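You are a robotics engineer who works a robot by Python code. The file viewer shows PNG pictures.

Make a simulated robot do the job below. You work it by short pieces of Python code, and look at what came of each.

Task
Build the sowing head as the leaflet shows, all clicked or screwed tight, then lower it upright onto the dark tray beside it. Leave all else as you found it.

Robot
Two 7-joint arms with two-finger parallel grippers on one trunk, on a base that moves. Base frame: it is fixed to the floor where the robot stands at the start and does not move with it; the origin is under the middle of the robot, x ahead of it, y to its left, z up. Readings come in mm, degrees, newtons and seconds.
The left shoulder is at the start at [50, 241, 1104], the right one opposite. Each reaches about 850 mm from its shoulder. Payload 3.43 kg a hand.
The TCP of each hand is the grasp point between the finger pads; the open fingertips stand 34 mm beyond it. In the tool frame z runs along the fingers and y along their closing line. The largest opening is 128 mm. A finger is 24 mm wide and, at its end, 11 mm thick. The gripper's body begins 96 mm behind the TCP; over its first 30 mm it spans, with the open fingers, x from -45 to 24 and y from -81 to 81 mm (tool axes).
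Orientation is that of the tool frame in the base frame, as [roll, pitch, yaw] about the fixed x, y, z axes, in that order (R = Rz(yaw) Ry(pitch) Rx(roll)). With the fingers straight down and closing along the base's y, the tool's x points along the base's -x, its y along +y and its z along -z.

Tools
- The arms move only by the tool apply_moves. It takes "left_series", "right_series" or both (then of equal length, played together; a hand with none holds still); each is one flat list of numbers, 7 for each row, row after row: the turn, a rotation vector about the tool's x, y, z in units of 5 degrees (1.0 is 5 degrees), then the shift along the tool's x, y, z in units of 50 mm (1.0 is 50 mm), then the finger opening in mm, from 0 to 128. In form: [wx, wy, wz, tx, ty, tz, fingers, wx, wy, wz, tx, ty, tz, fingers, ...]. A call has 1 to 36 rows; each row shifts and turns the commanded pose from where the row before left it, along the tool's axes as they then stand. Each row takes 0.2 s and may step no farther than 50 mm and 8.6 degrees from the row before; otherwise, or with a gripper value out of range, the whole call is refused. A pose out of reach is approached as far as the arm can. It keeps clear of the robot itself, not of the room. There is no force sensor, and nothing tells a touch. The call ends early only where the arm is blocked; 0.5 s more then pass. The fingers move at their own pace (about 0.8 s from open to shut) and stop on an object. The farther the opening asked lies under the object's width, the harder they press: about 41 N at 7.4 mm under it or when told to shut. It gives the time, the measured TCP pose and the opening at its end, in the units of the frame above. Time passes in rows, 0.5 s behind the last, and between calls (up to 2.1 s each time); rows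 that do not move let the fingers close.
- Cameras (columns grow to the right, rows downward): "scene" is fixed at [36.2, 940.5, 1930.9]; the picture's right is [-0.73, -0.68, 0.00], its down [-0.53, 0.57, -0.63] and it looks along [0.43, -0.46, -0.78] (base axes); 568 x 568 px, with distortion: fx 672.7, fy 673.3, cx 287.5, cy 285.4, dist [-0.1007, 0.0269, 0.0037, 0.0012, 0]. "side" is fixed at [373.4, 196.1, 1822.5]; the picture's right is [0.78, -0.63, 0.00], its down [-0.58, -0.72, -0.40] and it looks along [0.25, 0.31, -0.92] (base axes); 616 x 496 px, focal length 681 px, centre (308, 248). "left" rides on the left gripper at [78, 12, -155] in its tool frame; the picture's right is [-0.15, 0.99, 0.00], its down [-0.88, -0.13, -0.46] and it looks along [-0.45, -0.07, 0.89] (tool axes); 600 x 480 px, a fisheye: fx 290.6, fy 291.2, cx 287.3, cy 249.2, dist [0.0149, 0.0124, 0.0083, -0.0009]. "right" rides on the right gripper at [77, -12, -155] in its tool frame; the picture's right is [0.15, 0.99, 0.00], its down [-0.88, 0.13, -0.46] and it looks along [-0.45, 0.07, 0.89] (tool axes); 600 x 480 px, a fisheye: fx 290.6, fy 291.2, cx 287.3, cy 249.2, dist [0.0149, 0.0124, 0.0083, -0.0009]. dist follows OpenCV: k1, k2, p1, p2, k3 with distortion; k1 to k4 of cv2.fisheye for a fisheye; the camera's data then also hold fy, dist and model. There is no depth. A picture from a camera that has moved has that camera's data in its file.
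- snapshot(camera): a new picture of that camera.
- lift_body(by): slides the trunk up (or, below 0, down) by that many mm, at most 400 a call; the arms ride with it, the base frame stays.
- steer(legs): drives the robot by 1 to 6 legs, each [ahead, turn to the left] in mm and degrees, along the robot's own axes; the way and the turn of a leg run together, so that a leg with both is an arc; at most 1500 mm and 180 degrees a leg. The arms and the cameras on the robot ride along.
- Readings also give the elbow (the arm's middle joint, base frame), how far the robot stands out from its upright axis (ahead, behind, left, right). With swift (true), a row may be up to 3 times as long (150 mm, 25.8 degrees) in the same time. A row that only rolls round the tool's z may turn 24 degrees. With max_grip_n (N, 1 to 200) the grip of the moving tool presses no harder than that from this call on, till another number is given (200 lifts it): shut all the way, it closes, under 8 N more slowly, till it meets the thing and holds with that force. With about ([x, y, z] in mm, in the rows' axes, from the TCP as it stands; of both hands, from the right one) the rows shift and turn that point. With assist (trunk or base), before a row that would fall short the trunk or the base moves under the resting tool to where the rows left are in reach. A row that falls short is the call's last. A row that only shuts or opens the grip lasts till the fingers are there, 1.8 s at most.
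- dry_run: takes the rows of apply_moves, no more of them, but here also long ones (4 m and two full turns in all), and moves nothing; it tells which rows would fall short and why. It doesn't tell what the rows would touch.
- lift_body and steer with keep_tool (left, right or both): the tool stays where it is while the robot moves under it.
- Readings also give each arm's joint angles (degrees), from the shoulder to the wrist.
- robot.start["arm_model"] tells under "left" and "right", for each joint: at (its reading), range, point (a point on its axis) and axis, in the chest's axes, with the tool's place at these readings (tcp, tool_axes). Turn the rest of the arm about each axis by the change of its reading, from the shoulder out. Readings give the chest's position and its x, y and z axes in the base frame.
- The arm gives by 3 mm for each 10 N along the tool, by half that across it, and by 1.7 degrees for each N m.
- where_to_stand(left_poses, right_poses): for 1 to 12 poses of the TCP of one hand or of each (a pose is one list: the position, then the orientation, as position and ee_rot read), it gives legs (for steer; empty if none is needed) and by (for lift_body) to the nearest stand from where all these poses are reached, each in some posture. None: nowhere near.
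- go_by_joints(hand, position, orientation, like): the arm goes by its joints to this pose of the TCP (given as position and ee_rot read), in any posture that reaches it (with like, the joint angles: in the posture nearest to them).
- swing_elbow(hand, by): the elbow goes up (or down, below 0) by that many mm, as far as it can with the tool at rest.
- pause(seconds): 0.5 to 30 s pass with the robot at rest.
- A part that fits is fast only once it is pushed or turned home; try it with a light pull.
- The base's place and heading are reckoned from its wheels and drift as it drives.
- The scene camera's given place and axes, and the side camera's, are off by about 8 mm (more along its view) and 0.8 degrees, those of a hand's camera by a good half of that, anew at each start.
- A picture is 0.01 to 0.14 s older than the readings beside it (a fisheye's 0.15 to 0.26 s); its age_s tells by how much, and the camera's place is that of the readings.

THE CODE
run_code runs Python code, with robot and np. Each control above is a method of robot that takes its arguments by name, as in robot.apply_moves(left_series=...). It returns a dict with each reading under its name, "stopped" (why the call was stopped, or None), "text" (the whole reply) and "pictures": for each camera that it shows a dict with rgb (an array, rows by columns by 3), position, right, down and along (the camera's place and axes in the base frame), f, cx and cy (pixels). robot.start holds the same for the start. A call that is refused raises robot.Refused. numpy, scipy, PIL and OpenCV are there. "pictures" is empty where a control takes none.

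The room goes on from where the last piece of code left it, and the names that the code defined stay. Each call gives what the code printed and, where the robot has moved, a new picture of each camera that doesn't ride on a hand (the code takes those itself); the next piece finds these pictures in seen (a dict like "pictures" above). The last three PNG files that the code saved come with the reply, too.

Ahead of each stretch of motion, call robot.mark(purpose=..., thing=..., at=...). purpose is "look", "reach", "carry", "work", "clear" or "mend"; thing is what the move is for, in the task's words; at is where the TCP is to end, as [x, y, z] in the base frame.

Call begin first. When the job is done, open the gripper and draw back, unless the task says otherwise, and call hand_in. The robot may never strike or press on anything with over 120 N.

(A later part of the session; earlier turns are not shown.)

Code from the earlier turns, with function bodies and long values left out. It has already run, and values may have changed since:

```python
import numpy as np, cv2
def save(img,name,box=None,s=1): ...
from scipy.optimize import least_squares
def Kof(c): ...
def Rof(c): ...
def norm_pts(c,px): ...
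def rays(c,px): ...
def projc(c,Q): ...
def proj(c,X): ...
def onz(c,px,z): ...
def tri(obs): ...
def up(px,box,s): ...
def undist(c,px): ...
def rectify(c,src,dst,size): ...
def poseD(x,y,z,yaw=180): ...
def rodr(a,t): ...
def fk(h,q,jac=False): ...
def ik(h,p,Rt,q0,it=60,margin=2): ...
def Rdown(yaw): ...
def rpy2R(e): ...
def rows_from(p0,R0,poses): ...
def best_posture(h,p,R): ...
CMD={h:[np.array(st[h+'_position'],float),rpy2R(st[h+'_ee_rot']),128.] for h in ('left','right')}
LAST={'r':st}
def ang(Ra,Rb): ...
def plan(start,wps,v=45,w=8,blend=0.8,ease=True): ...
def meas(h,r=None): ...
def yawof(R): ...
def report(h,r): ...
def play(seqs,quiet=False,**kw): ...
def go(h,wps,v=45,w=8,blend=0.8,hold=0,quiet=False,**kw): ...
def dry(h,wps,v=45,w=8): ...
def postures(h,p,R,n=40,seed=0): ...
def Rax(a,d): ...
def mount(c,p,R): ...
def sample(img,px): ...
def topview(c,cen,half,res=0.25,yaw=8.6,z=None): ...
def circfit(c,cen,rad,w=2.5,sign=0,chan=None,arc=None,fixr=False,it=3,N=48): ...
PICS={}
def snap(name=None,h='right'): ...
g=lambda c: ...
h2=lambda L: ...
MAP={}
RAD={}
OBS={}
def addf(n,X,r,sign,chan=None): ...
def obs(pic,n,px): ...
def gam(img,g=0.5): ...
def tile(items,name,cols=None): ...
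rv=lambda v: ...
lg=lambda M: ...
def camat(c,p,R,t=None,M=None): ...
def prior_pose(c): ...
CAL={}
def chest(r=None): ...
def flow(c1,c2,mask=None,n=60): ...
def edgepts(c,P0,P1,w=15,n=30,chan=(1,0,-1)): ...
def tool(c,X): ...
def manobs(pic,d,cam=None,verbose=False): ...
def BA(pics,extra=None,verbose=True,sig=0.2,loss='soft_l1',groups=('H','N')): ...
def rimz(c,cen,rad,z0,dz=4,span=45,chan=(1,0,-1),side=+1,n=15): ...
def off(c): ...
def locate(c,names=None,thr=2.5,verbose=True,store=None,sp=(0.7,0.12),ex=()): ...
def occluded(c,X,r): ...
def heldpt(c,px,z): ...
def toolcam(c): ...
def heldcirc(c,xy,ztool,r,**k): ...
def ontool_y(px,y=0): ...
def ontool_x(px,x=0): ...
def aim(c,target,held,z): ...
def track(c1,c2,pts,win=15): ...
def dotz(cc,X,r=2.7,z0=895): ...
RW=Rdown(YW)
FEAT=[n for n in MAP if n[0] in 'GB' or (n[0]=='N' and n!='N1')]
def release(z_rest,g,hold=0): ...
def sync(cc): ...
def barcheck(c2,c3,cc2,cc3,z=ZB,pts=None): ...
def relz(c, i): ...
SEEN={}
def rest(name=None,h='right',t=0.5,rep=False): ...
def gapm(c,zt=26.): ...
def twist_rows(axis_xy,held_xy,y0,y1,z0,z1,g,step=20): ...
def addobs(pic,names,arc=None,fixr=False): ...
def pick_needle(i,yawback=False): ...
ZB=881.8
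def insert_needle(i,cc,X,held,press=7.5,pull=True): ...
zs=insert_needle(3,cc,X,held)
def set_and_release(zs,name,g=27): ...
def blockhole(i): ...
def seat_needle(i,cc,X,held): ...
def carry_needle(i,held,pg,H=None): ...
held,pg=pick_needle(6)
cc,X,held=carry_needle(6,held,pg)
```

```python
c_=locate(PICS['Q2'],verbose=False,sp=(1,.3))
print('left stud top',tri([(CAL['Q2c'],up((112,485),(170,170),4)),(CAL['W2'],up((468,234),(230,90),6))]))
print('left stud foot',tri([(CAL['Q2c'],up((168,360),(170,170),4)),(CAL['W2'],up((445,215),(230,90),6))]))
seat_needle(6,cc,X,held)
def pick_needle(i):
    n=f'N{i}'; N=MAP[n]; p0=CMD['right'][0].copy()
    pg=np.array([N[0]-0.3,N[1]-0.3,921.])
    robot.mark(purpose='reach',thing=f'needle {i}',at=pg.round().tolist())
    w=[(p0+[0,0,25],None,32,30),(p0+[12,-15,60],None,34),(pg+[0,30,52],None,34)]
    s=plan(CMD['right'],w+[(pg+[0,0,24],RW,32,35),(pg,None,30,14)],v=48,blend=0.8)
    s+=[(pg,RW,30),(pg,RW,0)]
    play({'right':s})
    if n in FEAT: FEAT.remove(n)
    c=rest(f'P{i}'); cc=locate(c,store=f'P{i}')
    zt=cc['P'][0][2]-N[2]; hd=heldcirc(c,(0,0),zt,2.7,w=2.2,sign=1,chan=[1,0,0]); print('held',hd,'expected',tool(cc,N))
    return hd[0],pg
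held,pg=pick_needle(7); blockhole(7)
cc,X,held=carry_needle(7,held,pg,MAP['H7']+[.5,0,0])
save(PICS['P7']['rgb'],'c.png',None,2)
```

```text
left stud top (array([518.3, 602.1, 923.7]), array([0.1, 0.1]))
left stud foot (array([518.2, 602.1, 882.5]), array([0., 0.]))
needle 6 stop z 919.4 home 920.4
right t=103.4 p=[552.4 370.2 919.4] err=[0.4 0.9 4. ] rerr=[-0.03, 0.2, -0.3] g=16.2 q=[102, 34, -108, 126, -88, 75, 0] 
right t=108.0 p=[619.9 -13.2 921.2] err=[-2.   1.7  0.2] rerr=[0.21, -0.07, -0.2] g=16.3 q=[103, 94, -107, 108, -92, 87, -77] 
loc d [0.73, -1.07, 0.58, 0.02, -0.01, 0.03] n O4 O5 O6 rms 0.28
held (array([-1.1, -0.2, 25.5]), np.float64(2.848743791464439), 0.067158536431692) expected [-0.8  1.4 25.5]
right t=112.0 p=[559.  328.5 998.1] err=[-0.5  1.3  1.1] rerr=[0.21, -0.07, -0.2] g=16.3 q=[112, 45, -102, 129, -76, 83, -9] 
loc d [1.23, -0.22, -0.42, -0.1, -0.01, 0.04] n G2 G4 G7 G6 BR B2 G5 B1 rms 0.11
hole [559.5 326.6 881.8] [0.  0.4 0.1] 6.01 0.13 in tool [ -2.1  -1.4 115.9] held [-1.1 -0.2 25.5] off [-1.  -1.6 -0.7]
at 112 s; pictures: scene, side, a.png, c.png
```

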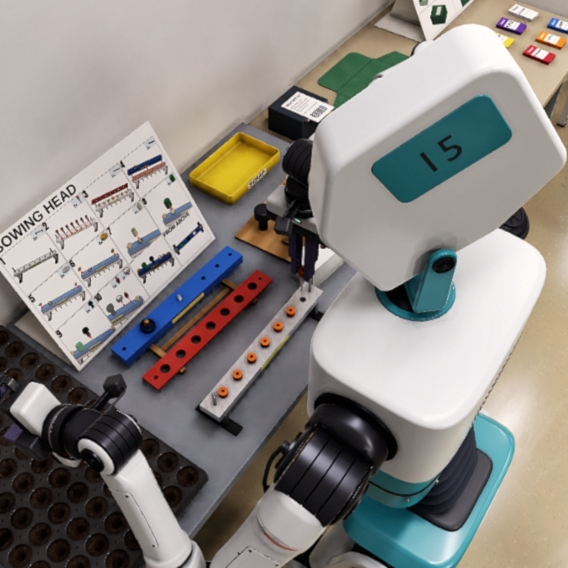

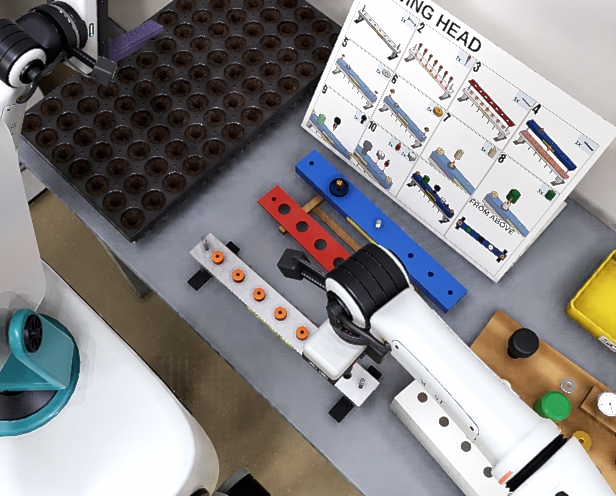

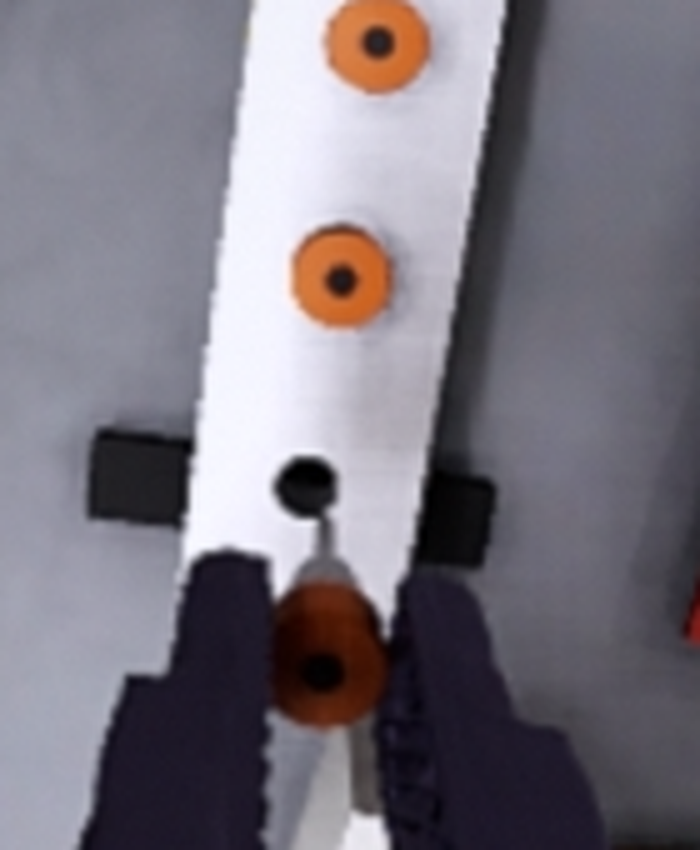

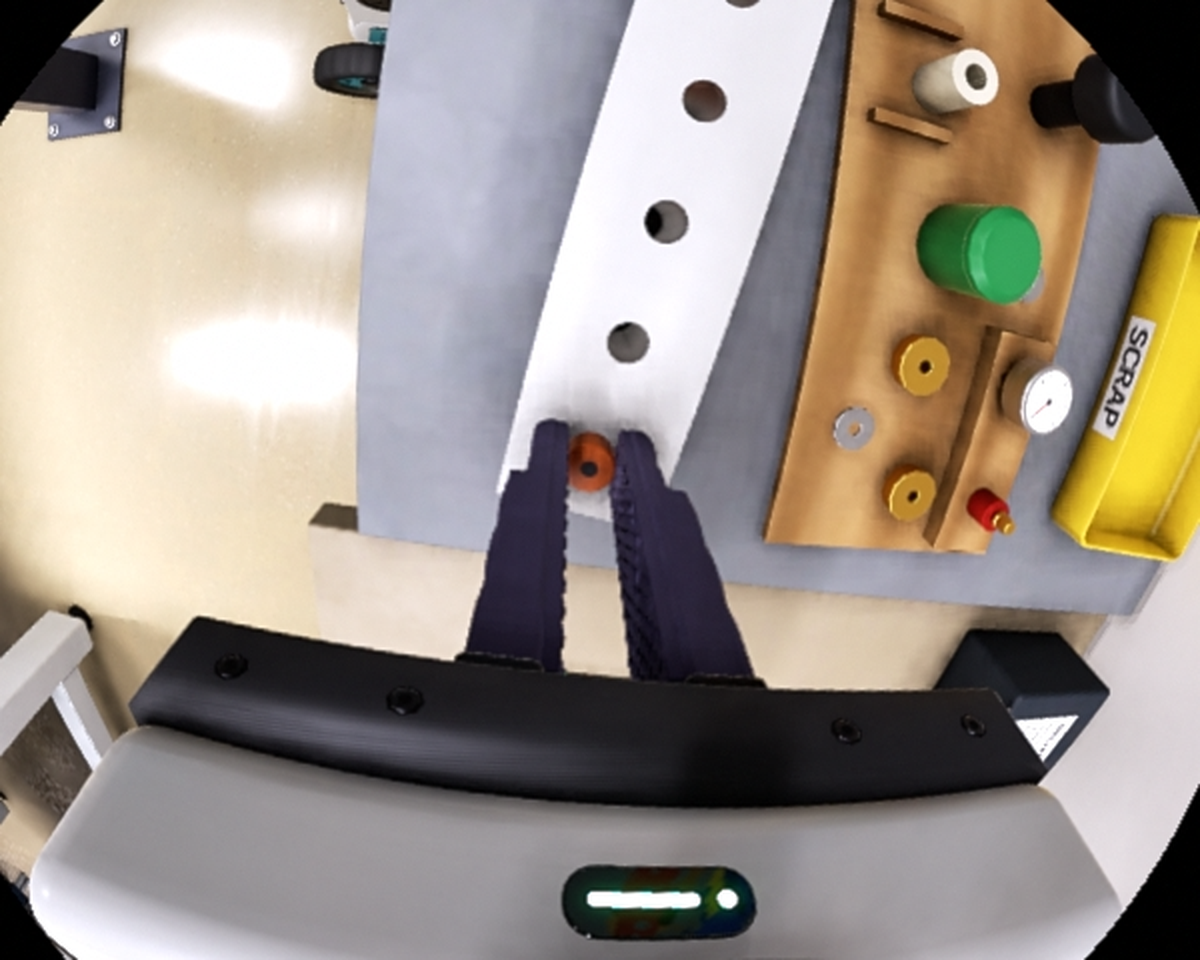

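```python
seat_needle(7,cc,X,held)
p0=CMD['right'][0].copy()
Gc=(MAP['GL']+MAP['GR'])/2; gd=(MAP['GL']-MAP['GR']); print(Gc,np.linalg.norm(gd),np.degrees(np.arctan2(gd[1],gd[0]))-180)
robot.mark(purpose='reach',thing='red gasket',at=[670,505,872])
go('right',[(p0+[0,0,25],None,36,30),(p0+[4,4,58],None,50,25)],quiet=True)
c=rest('E1',rep=True); cc=locate(c,store='E1'); save(c['rgb'],'a.png',None,2)
```

```text
needle 7 stop z 919.1 home 918.9
right t=113.6 p=[558.4 327.  919.1] err=[-0.1  0.9  5.2] rerr=[-0.11, 0.08, -0.0] g=16.2 q=[103, 43, -110, 129, -90, 76, -6] 
[671.1 473.9 838.6] 304.09130580492155 -85.90137033317205
right t=116.3 p=[562.5 330.7 976.9] err=[0.  0.6 0.5] rerr=[-0.01, 0.1, 0.0] g=50.2 q=[109, 44, -104, 128, -80, 81, -8] 
loc d [0.45, 0.16, 0.02, 0.02, -0.05, -0.08] n GR G2 G3 G4 G7 G6 BR B2 G5 B1 O1 O2 rms 0.11
at 116 s; pictures: scene, side, a.png
```

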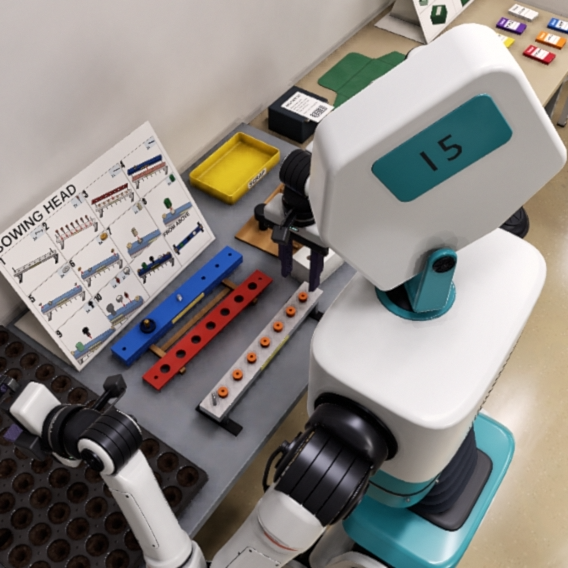

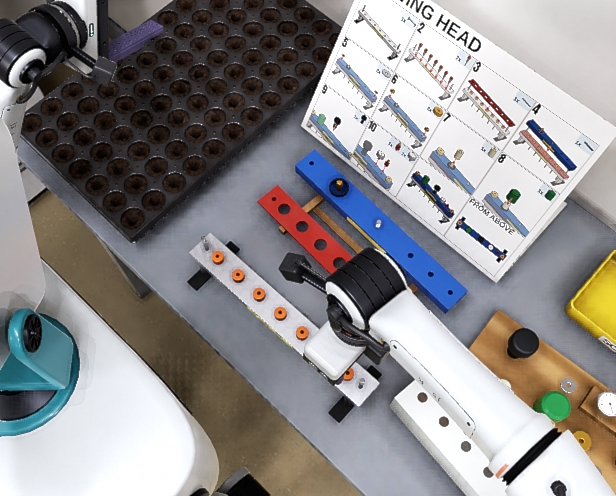

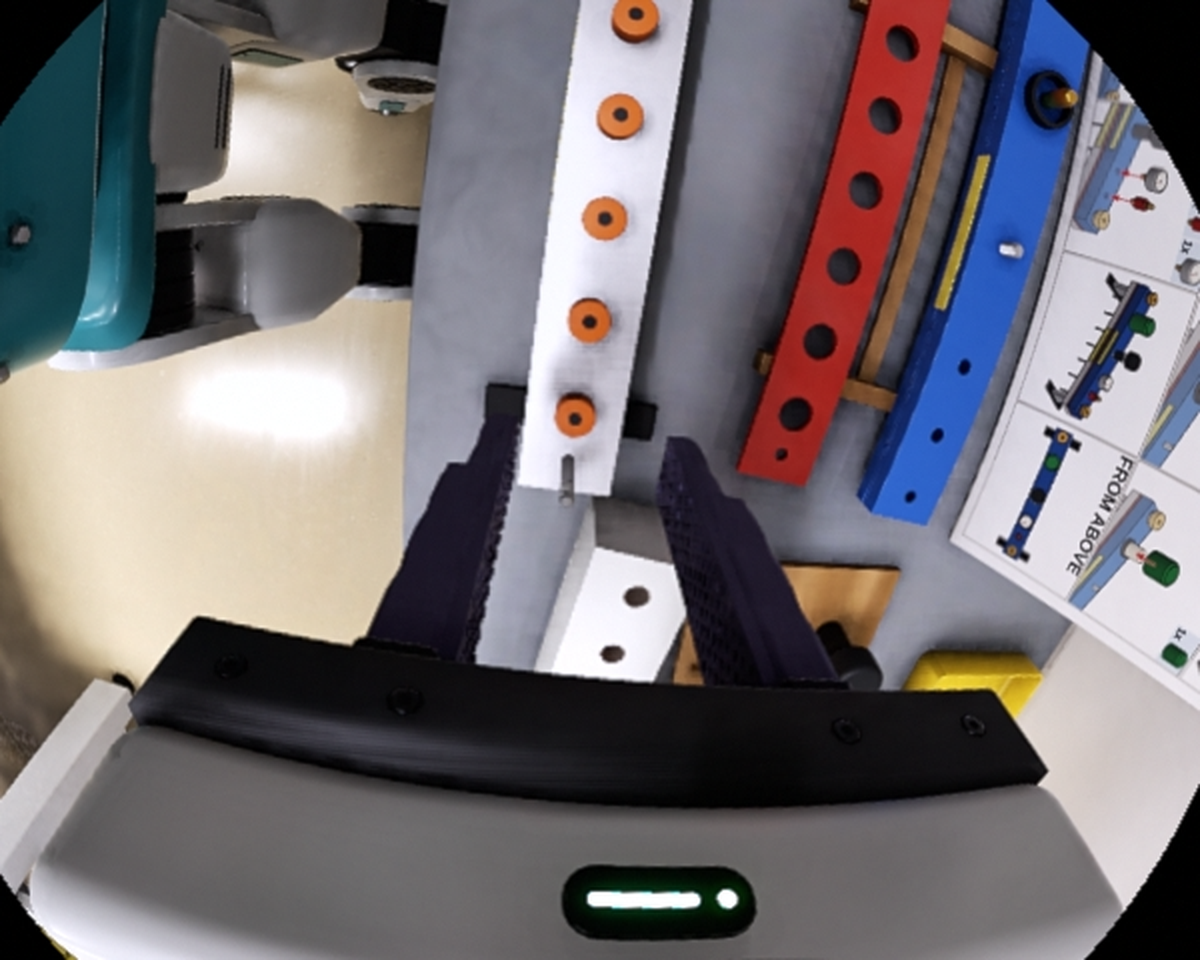

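```python
gu=gd/np.linalg.norm(gd); gu[2]=0
YG=np.degrees(np.arctan2(gd[1],gd[0]))-180; RG=Rdown(YG)
pgG=Gc+gu*30
go('right',[([pgG[0]-25,pgG[1]-35,960],Rdown(YG),60),([pgG[0],pgG[1],925],None,62),([pgG[0],pgG[1],900],None,62,16)],quiet=True)
c=rest('E2',rep=True); cc=locate(c,store='E2'); save(c['rgb'],'a.png',None,2)
```

```text
right t=118.8 p=[671.5 504.6 901.8] err=[2.5 0.8 1.8] rerr=[-0.11, 0.19, 0.1] g=61.1 q=[95, 8, -105, 81, -82, 76, -14] 
loc d [0.67, -0.26, -0.65, 0.01, 0.01, 0.0] n GL G1 G2 G3 G4 BL G5 rms 0.17
at 119 s; pictures: scene, side, a.png
```

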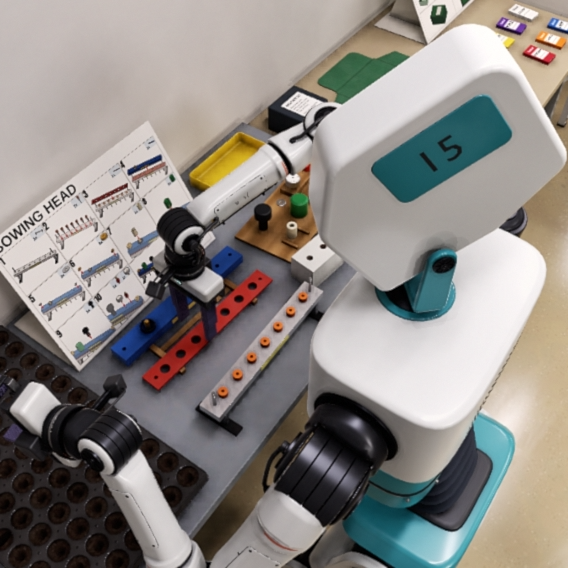

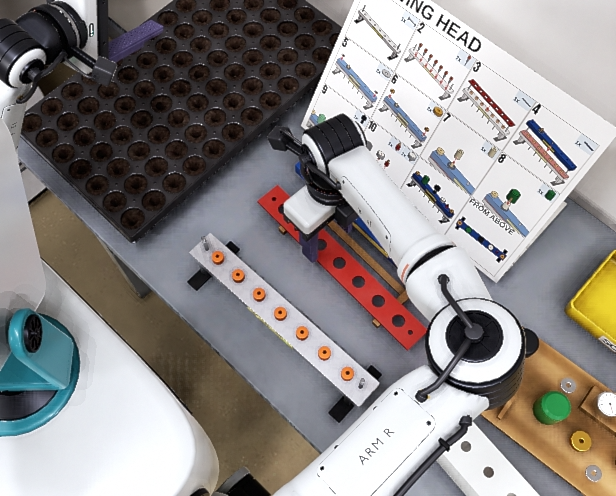

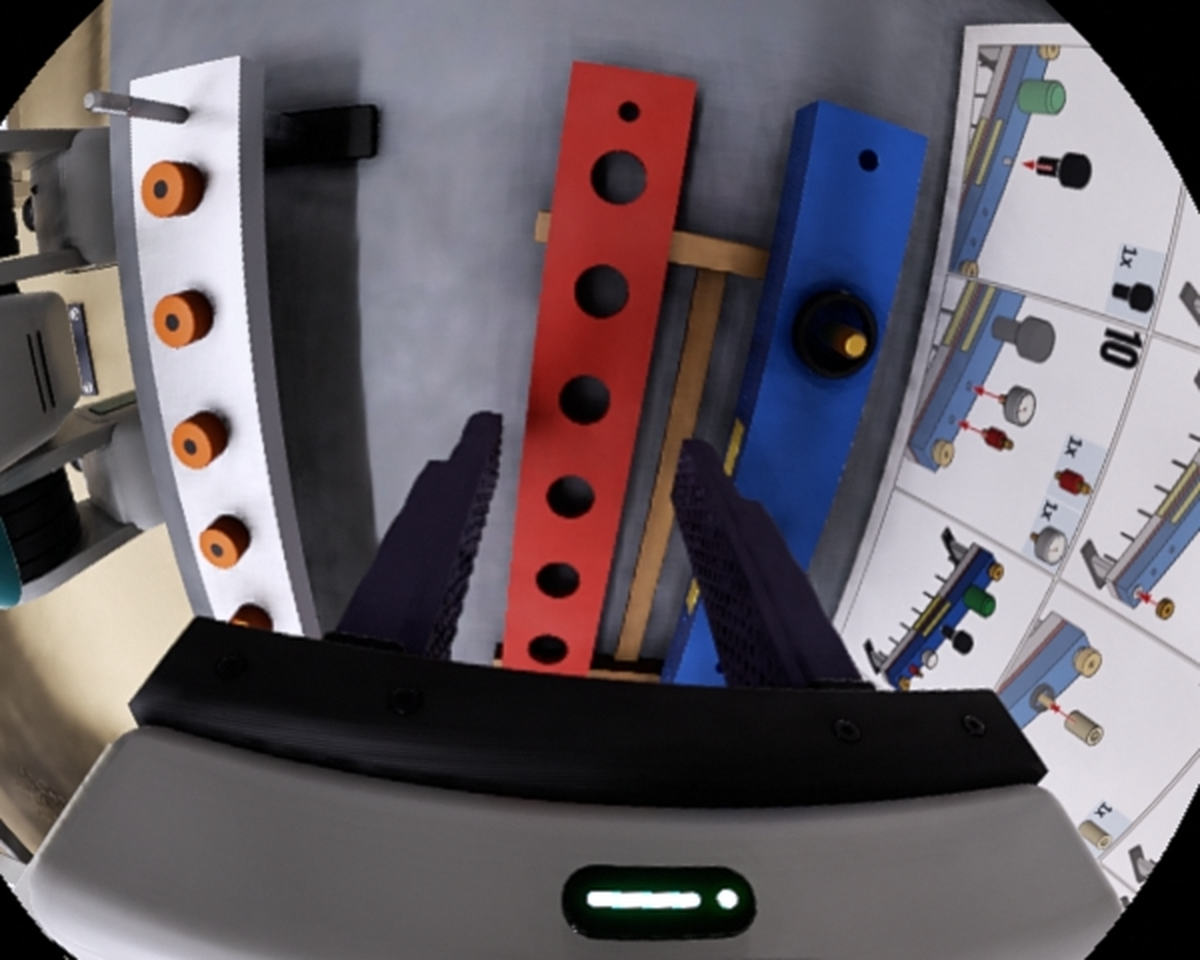

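```python
for k in [k for k in OBS if k[1][0]=='J' or k[1]=='K1']: del OBS[k]
for i in range(1,8): addf(f'K{i}',[*(MAP[f'H{i}'][:2]+[0.8,0]),894.1],2.75,1,[1,0,0])
for i in range(1,8): RAD[f'G{i}']=9.7
RAD['GL']=RAD['GR']=3.3
addobs('E1',['K3','K4','K5','K6','K7']); addobs('E2',['K1','K2','K3','K4'])
addobs('V7',['K3','K4','K5','K6'])
for nm,k,base in (('S1','scene','S0'),('D1','side','D0')):
    PICS[nm]=SEEN['E2'][k]
# fixed cameras do not move: add the needle dots seen now to their start poses
for base,k in (('S0','scene'),('D0','side')):
    cf=dict(CAL[base]); cf['rgb']=np.mean([robot.snapshot(camera=k)['pictures'][k]['rgb'] for _ in range(4)],0)
    for i in range(1,8):
        X,r_,e=circfit(cf,MAP[f'K{i}'],2.75,w=2.5,sign=1,chan=[1,0,0]); print(base,i,X-MAP[f'K{i}'],round(r_,2),round(e,2)); 
        if e<0.35: obs(base,f'K{i}',proj(cf,X)[0])
for k in ('P3','P4','P5','P6','P7'):
    locate(PICS[k],names=[f for f in FEAT if f[0]!='N' and not(f[0]=='O' and int(f[1])>=int(k[1]))],store=k,verbose=False)
USE3=['A0','A1','A2','A4','S0','D0','A5','P2','W2','Q2c','U2c','P3','P4','P5','P6','P7','V3','V4','V5','V6','V7','E1','E2']
import time; t0=time.time(); sd=BA(USE3,groups=('H','N','K','O','G')); print(time.time()-t0)
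for n in sd:
    if n[0] in 'KGB': print(n,np.round(MAP[n],2).tolist(),sd[n])
```

```text
E1 K3 [0.8 0.2 0. ] 2.72 0.06
E1 K4 [0.5 0.1 0. ] 2.77 0.05
E1 K5 [0.3 0.3 0. ] 2.75 0.05
E1 K6 [0.  0.2 0. ] 2.72 0.06
E1 K7 [-0.1  0.1  0. ] 2.71 0.14
E2 K1 [0.8 0.1 0. ] 2.82 0.05
E2 K2 [ 0.7 -0.1  0. ] 2.8 0.06
E2 K3 [-0.4 -1.2  0. ] 2.77 0.04
E2 K4 [ 0.2 -0.1  0. ] 2.68 0.12
V7 K3 [0.8 0.3 0. ] 2.7 0.1
V7 K4 [0.6 0.1 0. ] 2.69 0.07
V7 K5 [0.5 0.4 0. ] 2.71 0.09
V7 K6 [0.  0.2 0. ] 2.68 0.08
S0 1 [0.9 0.6 0. ] 2.17 0.27
S0 2 [0.6 0.4 0. ] 2.38 0.22
S0 3 [ 1.2 -0.5  0. ] 2.55 0.2
S0 4 [0.1 0.5 0. ] 2.19 0.28
S0 5 [0.7 0.1 0. ] 2.2 0.24
S0 6 [ 0.5 -0.   0. ] 2.7 0.55
S0 7 [-0.7  0.6  0. ] 2.35 0.36
D0 1 [0.8 0.2 0. ] 2.35 0.13
D0 2 [0.7 0.3 0. ] 2.59 0.2
D0 3 [0.9 0.2 0. ] 2.67 0.13
D0 4 [0.2 0.2 0. ] 2.5 0.19
D0 5 [0.1 0.4 0. ] 2.65 0.13
D0 6 [-0.1  0.1  0. ] 2.49 0.13
D0 7 [-0.2 -0.1  0. ] 2.71 0.13
cost 84.2 mount [-0.03, -4.29, 1.52, 0.02, -0.21, 0.52, 0.06, -0.11, 0.89] sd [0.29, 0.3, 0.87, 0.05, 0.07, 0.05, 0.16, 0.68, 0.18]
A0 [0.21, -0.7, 0.4, -0.02, 0.04, -0.08] rms 0.11
A1 [0.19, -0.29, 0.22, 0.07, -0.12, -0.1] rms 0.09
A2 [0.21, 3.86, 0.74, 0.25, 0.3, 1.12] rms 0.07
A4 [-0.32, -0.19, 0.01, -0.03, 0.04, 0.07] rms 0.06
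S0 [7.83, -5.92, 1.25, 0.14, 0.5, -0.46] rms 0.12
D0 [7.02, -4.46, -5.84, 0.11, -0.23, 0.05] rms 0.09
A5 [-0.47, 0.36, -0.04, 0.01, 0.0, 0.04] rms 0.07
P2 [-0.19, 0.24, 0.21, 0.03, -0.02, 0.01] rms 0.08
W2 [-0.19, -0.26, -0.09, 0.01, 0.0, -0.05] rms 0.08
Q2c [-0.28, 0.05, 0.26, 0.02, -0.0, -0.04] rms 0.07
U2c [0.31, -0.17, 0.41, 0.0, -0.03, -0.02] rms 0.07
P3 [0.25, 0.0, -0.25, -0.03, -0.01, -0.0] rms 0.07
P4 [-0.49, 0.39, 0.13, 0.03, -0.01, -0.0] rms 0.06
P5 [-0.18, 0.41, -0.12, 0.0, 0.0, -0.0] rms 0.04
P6 [-0.21, -0.39, -0.27, -0.01, 0.0, -0.01] rms 0.06
P7 [0.76, -0.64, 0.03, -0.01, -0.01, -0.02] rms 0.06
V3 [-0.04, 0.06, 0.15, 0.0, -0.01, 0.01] rms 0.05
V4 [-0.05, 0.14, 0.1, -0.03, -0.02, 0.04] rms 0.09
V5 [0.53, 0.24, 0.23, 0.04, -0.05, -0.04] rms 0.07
V6 [-0.2, 0.17, -0.67, -0.03, 0.05, 0.08] rms 0.08
V7 [0.6, -0.34, -0.29, -0.04, -0.02, 0.06] rms 0.1
E1 [0.01, 0.15, 0.45, 0.02, 0.01, -0.04] rms 0.09
E2 [0.17, -0.14, -0.41, 0.01, 0.0, -0.02] rms 0.17
15.652830362319946
B1 [758.39, 409.95, 857.12] [0.3 0.3 1. ]
B2 [761.51, 368.15, 857.07] [0.3 0.3 1. ]
BL [742.14, 631.2, 857.62] [0.4 0.3 1. ]
BR [764.34, 328.26, 857.06] [0.3 0.3 1. ]
G1 [661.54, 600.96, 838.23] [0.3 0.3 0.9]
G2 [664.63, 558.58, 838.22] [0.2 0.2 0.9]
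G3 [667.64, 516.18, 838.23] [0.2 0.2 0.9]
G4 [670.71, 473.78, 838.19] [0.2 0.2 0.9]
G5 [673.88, 431.4, 838.24] [0.2 0.2 0.9]
G6 [676.85, 388.97, 838.24] [0.2 0.2 0.9]
G7 [679.95, 346.62, 838.25] [0.2 0.2 0.9]
GL [659.73, 625.31, 839.29] [0.3 0.3 1. ]
GR [681.62, 322.22, 838.49] [0.2 0.2 1. ]
K1 [521.73, 578.27, 894.33] [0.3 0.3 0.9]
K2 [528.0, 536.27, 894.34] [0.3 0.3 0.9]
K3 [534.03, 493.84, 894.6] [0.2 0.3 0.9]
K4 [540.42, 452.16, 894.29] [0.2 0.2 0.9]
K5 [546.74, 410.15, 894.38] [0.2 0.3 0.9]
K6 [552.92, 368.16, 894.37] [0.2 0.3 0.9]
K7 [559.32, 326.02, 894.36] [0.2 0.3 0.9]
at 119 s; pictures: none, as the robot has not moved
```

```python
for i in range(1,8):
    ob=[(CAL[p],OBS[(p,f'K{i}')]) for p in ('E1','E2','V7','D0','S0') if (p,f'K{i}') in OBS]
    print(i,[p for p in ('E1','E2','V7','D0','S0') if (p,f'K{i}') in OBS],*[np.round(a,2).tolist() for a in tri(ob)])
c=CAL['E2']
for i in (1,2,3,4):
    xy_=MAP['K1']+(MAP['K7']-MAP['K1'])*(i-1)/6
    print(i,'bottom',np.round(rimz(c,xy_,9,883,4,span=40,chan=(0,1,1)),2).tolist(),'top far',np.round(rimz(c,xy_,9,893,4,span=40,side=-1,chan=(0,1,1)),2).tolist())
save(c['rgb'],'a.png',(30,30,170,310),4.5)
```

```text
1 ['E2', 'D0', 'S0'] [521.6, 578.32, 894.0] [0.07, 0.08, 0.13]
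2 ['E2', 'D0', 'S0'] [527.87, 536.28, 894.08] [0.08, 0.09, 0.07]
3 ['E1', 'E2', 'V7', 'D0', 'S0'] [534.1, 493.81, 895.27] [0.11, 0.1, 0.09, 0.1, 0.09]
4 ['E1', 'E2', 'V7', 'D0', 'S0'] [540.41, 452.19, 893.95] [0.11, 0.14, 0.12, 0.09, 0.12]
5 ['E1', 'V7', 'D0', 'S0'] [546.73, 410.17, 894.75] [0.1, 0.05, 0.16, 0.21]
6 ['E1', 'V7', 'D0'] [552.95, 368.14, 894.26] [0.03, 0.1, 0.07]
7 ['E1', 'D0'] [559.4, 325.91, 893.8] [0.03, 0.03]
1 bottom [882.06, 1.08] top far [893.12, 0.52]
2 bottom [881.97, 0.42] top far [893.04, 0.19]
3 bottom [881.32, 1.39] top far [894.52, 0.15]
4 bottom [882.17, 0.13] top far [893.03, 0.09]
at 119 s; pictures: a.png
```

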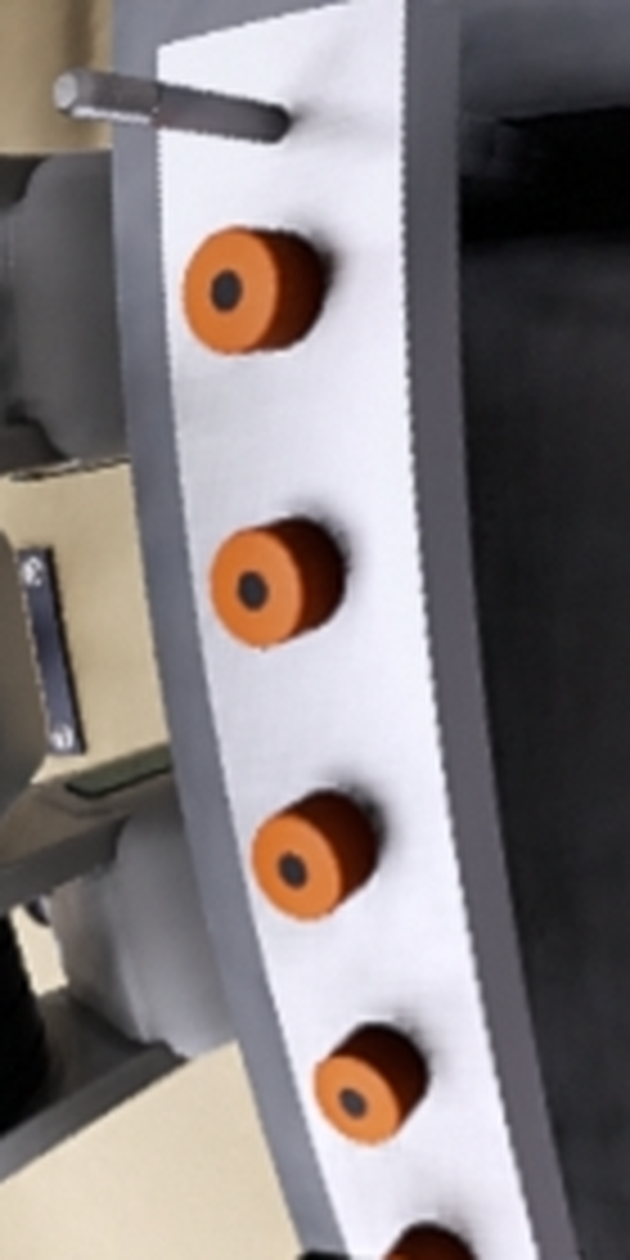

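```python
for n in ('K1','K2','K4','K5','K6','K7'): MAP[n][2]=894.05
MAP['K3']=np.array([534.2,494.1,895.5])
FEAT=[n for n in MAP if n[0] in 'GBO']
KS=[f'K{i}' for i in range(1,8)]
robot.mark(purpose='mend',thing='needle 3',at=[534,494,921])
K=MAP['K3']; p0=CMD['right'][0].copy()
go('right',[(p0+[-10,0,50],None,50),([K[0]+12,K[1],958],RW,34),([K[0],K[1],945],None,32,25),([K[0],K[1],922],None,30,12)],quiet=True)
c=rest('F0',rep=True); cc=locate(c); print('off',off(cc),'K3 in tool',tool(cc,K))
def dots(c,idx,cc=None):
    cc=cc or locate(c,verbose=False); out={}
    for i in idx:
        X,r_,e=circfit(cc,MAP[f'K{i}'],2.75,w=2.5,sign=1,chan=[1,0,0]); out[i]=proj(cc,X)[0]
    return out
def barrel(c,idx=(1,2,4)):
    """bar's dots in the tool frame: shift x,y,z from three neighbours"""
    cc=locate(c,verbose=False,sp=(1,.25)); d=dots(c,idx,cc)
    f=lambda a:(proj(cc,[MAP[f'K{i}']+a for i in idx])-np.array([d[i] for i in idx])).ravel()
    s=least_squares(f,np.zeros(3)); return cc,s.x
cc,a=barrel(c); print(a)
```

```text
right t=121.3 p=[535.3 496.2 921.5] err=[ 1.1  2.1 -0.5] rerr=[-0.0, 0.0, -0.1] g=30.2 q=[101, 9, -104, 110, -84, 74, 8] 
loc d [-0.57, 0.36, 0.12, 0.04, -0.1, -0.02] n GL G1 G2 G3 G4 BL G5 B1 rms 0.12
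off [-1.  -3.3  0.4] K3 in tool [-3.1 -1.5 26.1]
[-0.2 -0.2 -0.9]
at 121 s; pictures: scene, side
```

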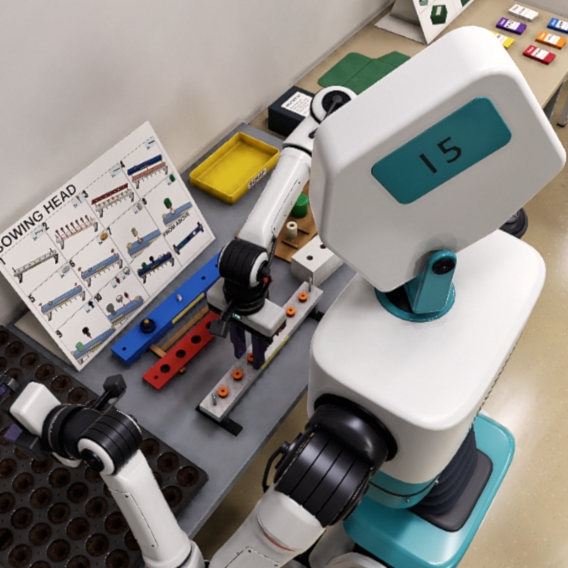

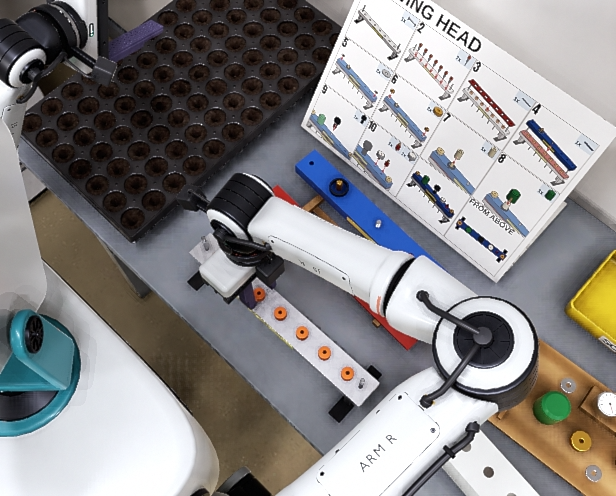

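```python
cc=locate(c,verbose=False); P0=cc['P'][0].copy()
t=aim(cc,K,[0,-0.15,26],921.6); print('step',t-CMD['right'][0])
play({'right':[(t,RW,26),(t,RW,24)]},quiet=True)
c=rest('F1',rep=True); cc=locate(c); print('moved',cc['P'][0]-P0,'off',off(cc),'K3 in tool',tool(cc,K))
```

```text
step [-0.9 -3.3 -0. ]
right t=123.0 p=[535.6 494.2 921. ] err=[ 2.3  3.4 -1. ] rerr=[-0.0, 0.0, 0.0] g=24.5 q=[101, 10, -105, 110, -84, 74, 8] 
loc d [-0.59, -0.12, -0.33, 0.07, 0.0, -0.05] n GL G1 G2 G3 G4 BL G5 rms 0.08
moved [-0.8 -2.8  0.1] off [-1.1 -3.8  0.3] K3 in tool [-0.5 -0.3 26.2]
at 123 s; pictures: scene, side
```

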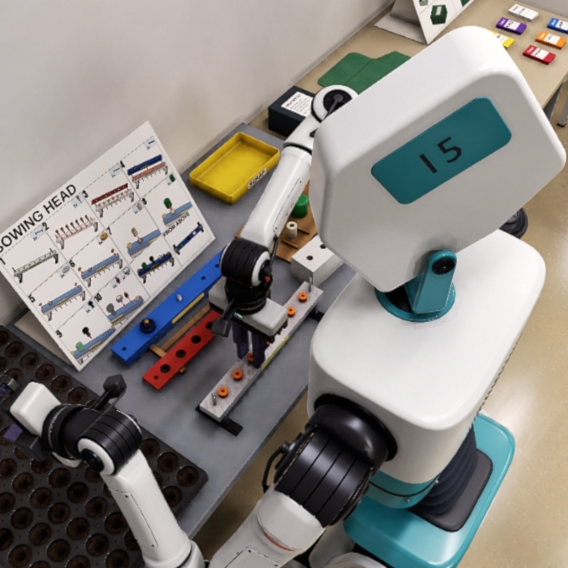

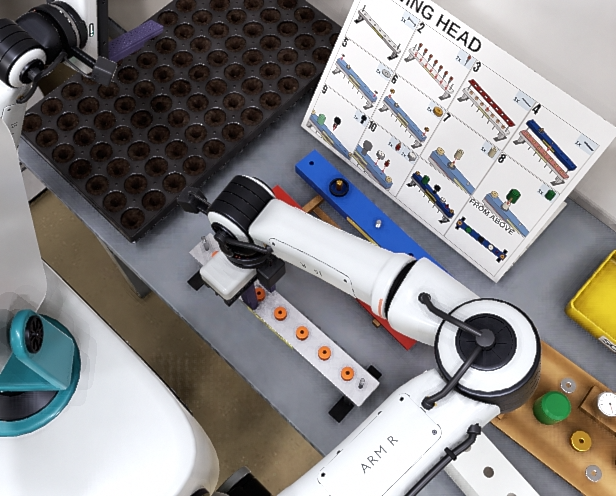

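```python
def syncp(cc): CMD[cc['hand']][0]=cc['P'][0].copy()
syncp(cc); p=CMD['right'][0].copy()
def state(name):
    c=rest(name); cc,a=barrel(c); hd=heldcirc(c,(0,0),26.2,2.7,w=2.2,sign=1,chan=[1,0,0])[0]
    # bar relative to hand: height of hand over the bar, lateral place of hole 3
    K3=MAP['K3'].copy(); K3[2]=894.05
    print(name,'cmd',np.round(CMD['right'][0]-p,2).tolist(),'hand',np.round(cc['P'][0]-p,2).tolist(),'read',np.round(meas('right')[0]-p,1).tolist(),'bar',np.round(a,2).tolist(),'home dot in tool',np.round(tool(cc,K3+a),2).tolist(),'held',np.round(hd[:2],2).tolist(),'gap',gapdots(c))
def gapdots(c):
    tc=toolcam(c); A=circfit(tc,[42.5,0,-27],2.75,w=3,sign=1,chan=[1,0,0])[0]; B=circfit(tc,[-42.5,0,-27],2.75,w=3,sign=1,chan=[1,0,0])[0]; Cc=circfit(tc,[-85,0,-27],2.75,w=3,sign=1,chan=[1,0,0])[0]
    return np.round([A[0]-B[0],A[0]-Cc[0]],2).tolist()
robot.mark(purpose='work',thing='needle 3',at=[534,494,920])
play({'right':[(p,RW,0)]},quiet=True); state('F2')
go('right',[(p+[0,0,-7.5],None,0,4)],quiet=True); state('F3')
go('right',[(p+[0,0,-0.5],None,0,5)],quiet=True); state('F4')
```

```text
F2 cmd [0.0, 0.0, 0.0] hand [-0.05, -0.13, -0.17] read [1.2, -0.4, -0.8] bar [-0.15, -0.03, -0.79] home dot in tool [-0.39, -0.35, 28.29] held [-0.37, -0.2] gap [84.39, 126.61]
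F3 cmd [0.0, 0.0, -7.5] hand [-0.39, 0.13, -1.49] read [1.1, 0.1, -0.2] bar [-0.09, 0.1, -0.86] home dot in tool [-0.68, -0.08, 27.04] held [-0.34, -0.22] gap [85.18, 127.6]
F4 cmd [0.0, 0.0, -0.5] hand [-0.23, 0.01, -1.28] read [1.1, 0.1, -0.2] bar [-0.0, 0.02, -0.66] home dot in tool [-0.67, -0.08, 27.04] held [-0.34, -0.21] gap [85.19, 127.63]
at 127 s; pictures: scene, side
```

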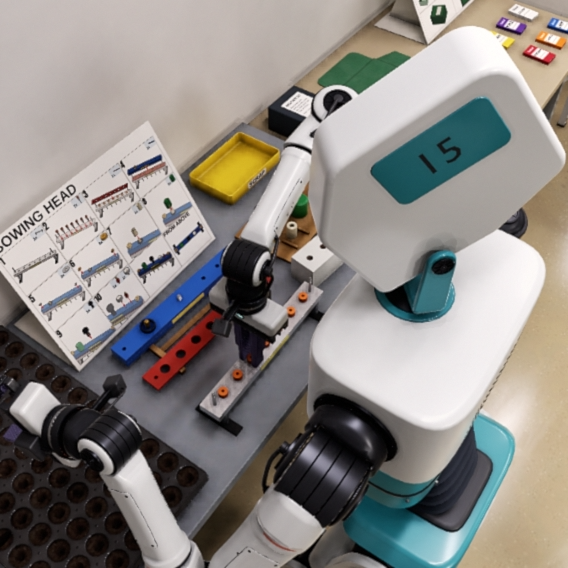

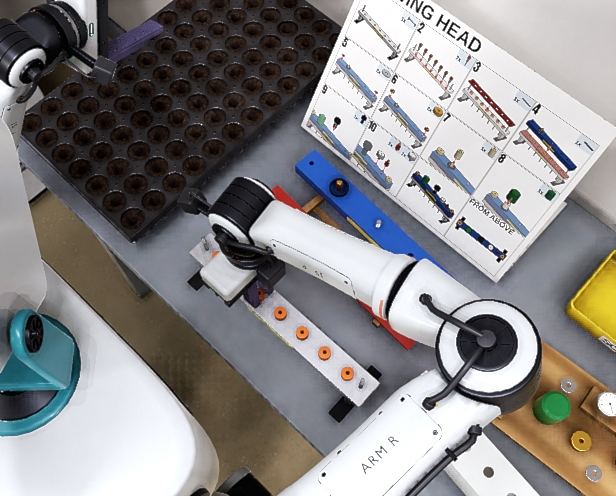

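```python
play({'right':[(p+[0,0,0.8],RW,0)]},quiet=True); state('F5')
for k,pts in (('side',[(279,313),(301,332),(323,353),(347,373),(217,257)]),('scene',[(237,435),(220,419),(223,392),(237,375),(303,297)])):
    print(k,track(SEEN['F3'][k],SEEN['F5'][k],pts,11).tolist())
```

```text
F5 cmd [0.0, 0.0, 0.8] hand [-0.6, -0.78, 1.71] read [0.0, -2.0, 2.6] bar [-0.41, -0.34, -0.76] home dot in tool [-0.15, -0.03, 30.14] held [-0.37, -0.21] gap [83.7, 125.41]
side [[0.07, 0.33], [0.16, 0.16], [0.15, 0.35], [0.18, 0.15], [0.19, -1.11]]
scene [[0.38, -0.01], [0.11, -0.14], [0.27, -0.07], [0.18, -0.08], [0.17, -0.11]]
at 128 s; pictures: scene, side
```

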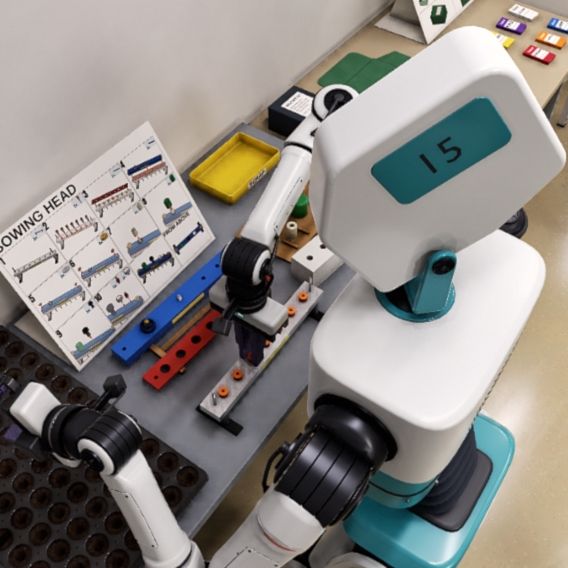

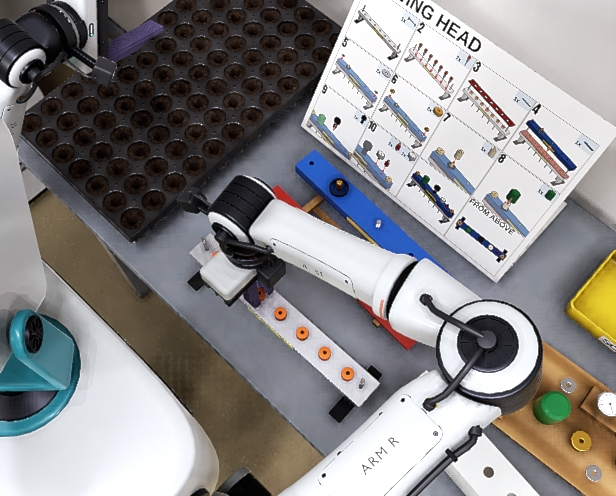

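```python
robot.mark(purpose='mend',thing='needle 3',at=[534,494,920])
q_=p+[0.2,0.3,0]
go('right',[(q_+[0,0,26],None,0,16)],quiet=True)
go('right',[(q_+[0,0,1],None,0,13),(q_+[0,0,-8.5],None,0,5)],quiet=True); state('F6')
go('right',[(q_+[0,0,-2.5],None,0,5)],quiet=True); state('F7')
```

```text
F6 cmd [0.2, 0.3, -8.5] hand [-0.52, -0.08, -1.43] read [-0.5, 0.0, 0.3] bar [-0.23, -0.2, -0.72] home dot in tool [-0.7, -0.07, 26.95] held [-0.41, -0.17] gap [85.11, 127.59]
F7 cmd [0.2, 0.3, -2.5] hand [-0.43, -0.35, -1.21] read [-0.4, 0.0, 0.3] bar [-0.27, -0.44, -0.52] home dot in tool [-0.69, -0.11, 26.97] held [-0.35, -0.2] gap [85.11, 127.61]
at 132 s; pictures: scene, side
```

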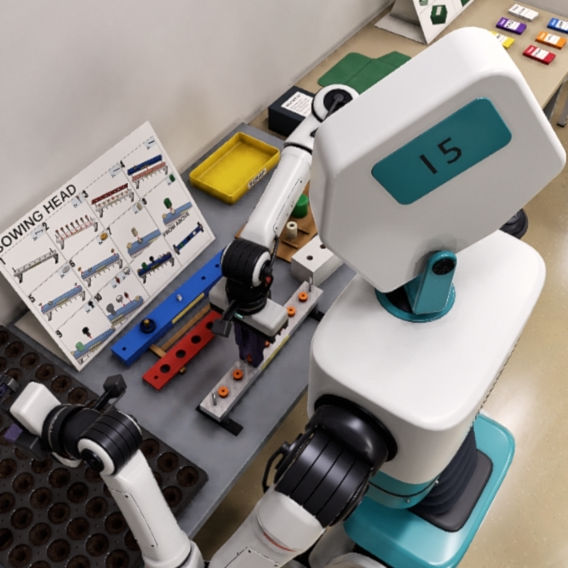

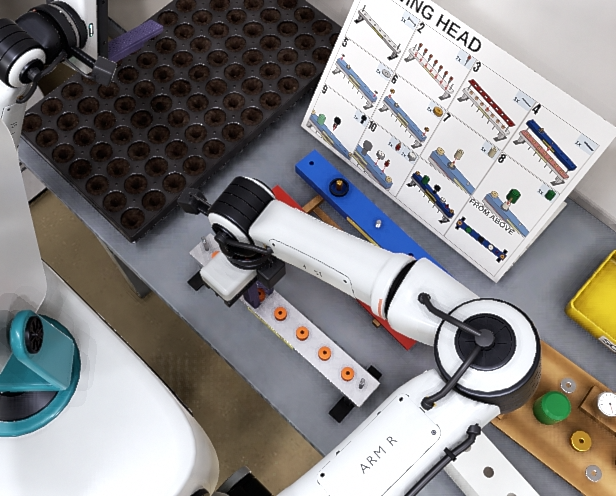

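```python
p0=CMD['right'][0].copy()
robot.mark(purpose='clear',thing='needle 3',at=[560,480,985])
play({'right':[(p0,RW,28)]+plan([p0,RW,28],[(p0+[0,0,28],None,32,30),([560,470,980],Rdown(-120),50)])},quiet=True)
c=rest('F8',rep=True); cc=locate(c,store='F8'); save(c['rgb'],'a.png',None,2)
def heights(cc,idx):
    A,B=MAP['K1'],MAP['K7']; u=(B-A)/np.linalg.norm(B-A); n=np.array([-u[1],u[0],0])
    for i in idx:
        K=A+(B-A)*(i-1)/6
        if occluded(cc,K,3): print(i,'hidden'); continue
        X,r_,e=circfit(cc,K,2.75,w=3,sign=1,chan=[1,0,0]); d=X-cc['position']; d=d/-d[2]
        print(i,'apparent shift along,across',np.round([(X-K)@u,(X-K)@n],2).tolist(),'per mm of height',np.round([d@u,d@n],2).tolist(),round(r_,2),round(e,2))
heights(cc,range(1,8))
```

```text
right t=135.1 p=[559.7 467.6 979.7] err=[-0.3 -2.4 -0.3] rerr=[0.05, 0.09, 0.2] g=50.2 q=[109, 16, -103, 111, -75, 77, 39] 
loc d [0.17, 0.16, 0.59, 0.11, -0.01, -0.09] n GL G1 G2 G3 G4 G7 G6 B2 G5 B1 rms 0.08
1 apparent shift along,across [0.16, -0.6] per mm of height [-0.18, -0.24] 2.76 0.07
2 apparent shift along,across [0.28, -0.65] per mm of height [-0.01, -0.24] 2.7 0.05
3 apparent shift along,across [0.38, -0.5] per mm of height [0.17, -0.24] 2.74 0.08
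4 apparent shift along,across [0.15, -0.49] per mm of height [0.35, -0.24] 2.67 0.1
5 apparent shift along,across [0.24, -0.46] per mm of height [0.52, -0.24] 2.68 0.08
6 apparent shift along,across [0.48, -0.68] per mm of height [0.7, -0.24] 2.62 0.11
7 apparent shift along,across [0.44, -0.3] per mm of height [0.88, -0.24] 2.41 0.14
at 135 s; pictures: scene, side, a.png
```

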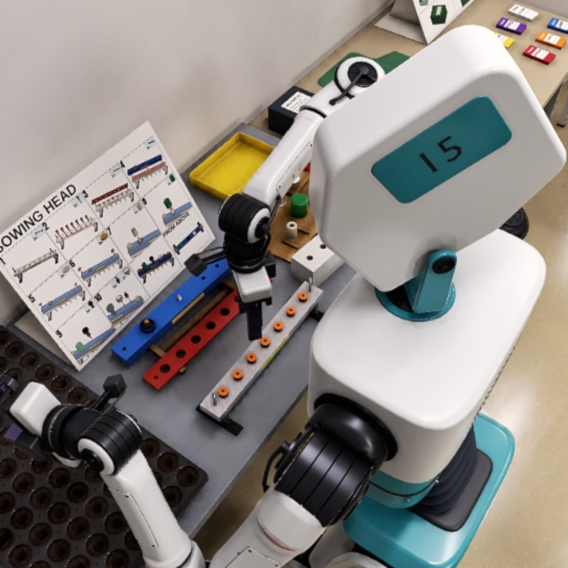

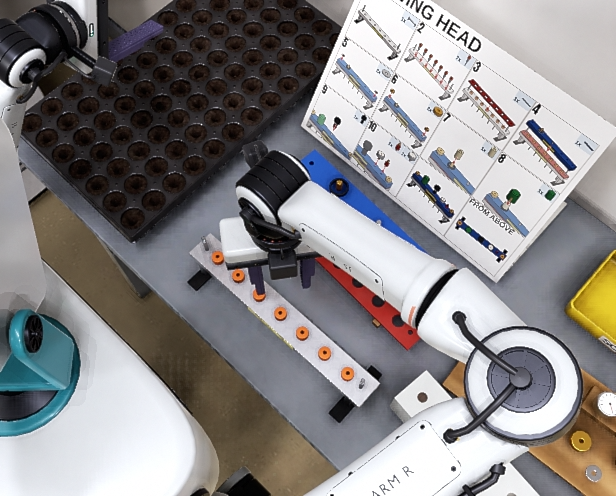

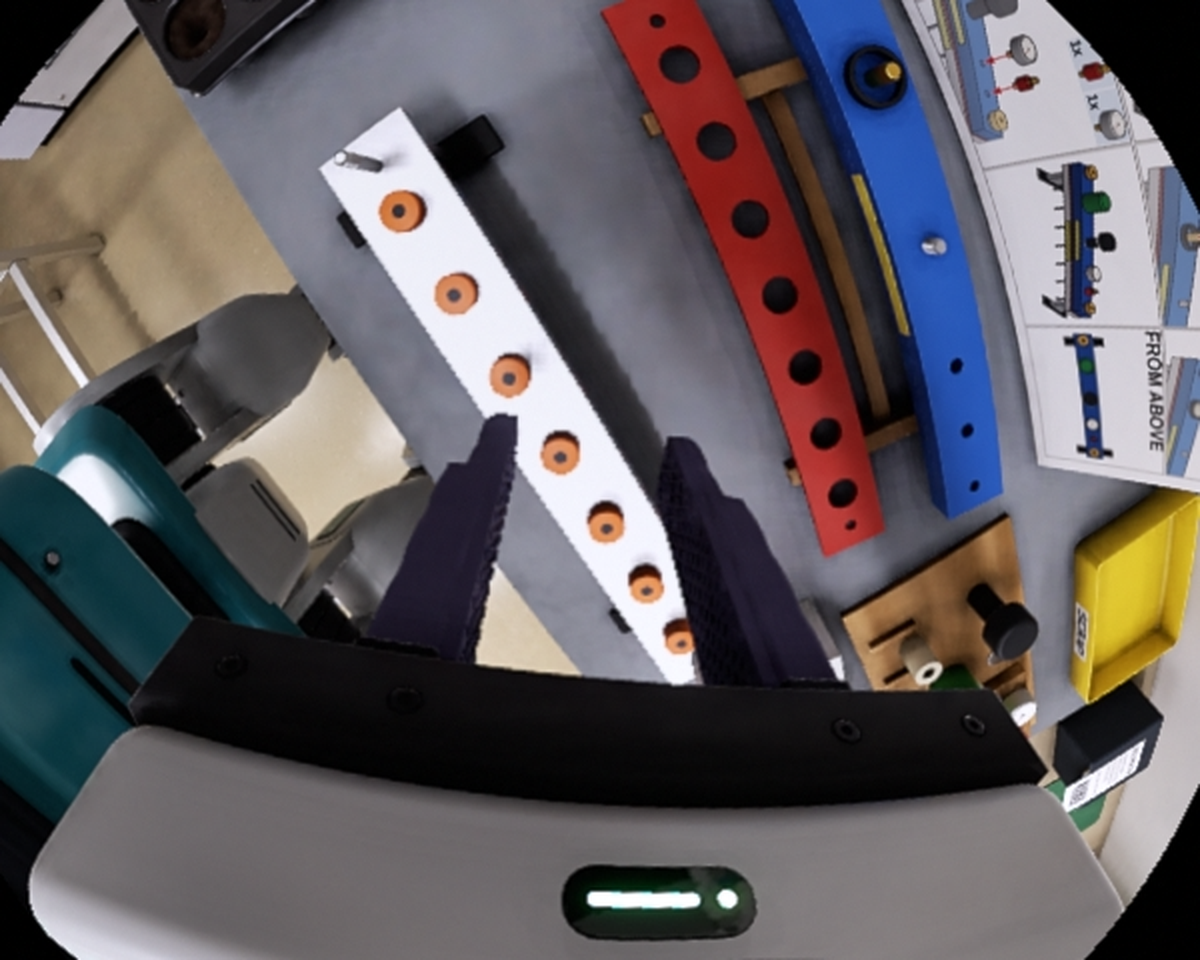

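```python
syncp(cc)
Gc=(MAP['GL']+MAP['GR'])/2; gd=MAP['G1']-MAP['G7']; gu=gd/np.linalg.norm(gd); gu[2]=0
YG=np.degrees(np.arctan2(gd[1],gd[0]))-180; RG=Rdown(YG); pgG=MAP['G4']+gu*28; pgG[2]=867; print(YG,pgG)
robot.mark(purpose='reach',thing='red gasket',at=pgG.round().tolist())
go('right',[(pgG+[-30,-8,90],Rdown(YG-8),60),(pgG+[0,0,60],RG,62),(pgG+[0,0,18],None,62,24),(pgG,None,60,12)],quiet=True)
c=rest('E3',rep=True); cc=locate(c,store='E3'); print('off',off(cc),'G4 in tool',tool(cc,MAP['G4']),'yaw',yawof(cc['P'][1]))
save(c['rgb'],'a.png',None,2)
```

```text
-85.85922850983573 [668.7 501.7 867. ]
right t=138.1 p=[669.4 502.  865.3] err=[ 0.7  0.3 -1.7] rerr=[-0.01, 0.2, -0.04] g=60.2 q=[92, 8, -108, 81, -85, 73, -14] 
loc d [-0.96, 0.66, 0.44, 0.06, 0.01, 0.03] n GL G1 G2 G3 G4 BL G5 rms 0.05
off [ 0.2 -1.5  0.3] G4 in tool [-29.5   0.2  28.5] yaw -85.84556237176044
at 138 s; pictures: scene, side, a.png
```

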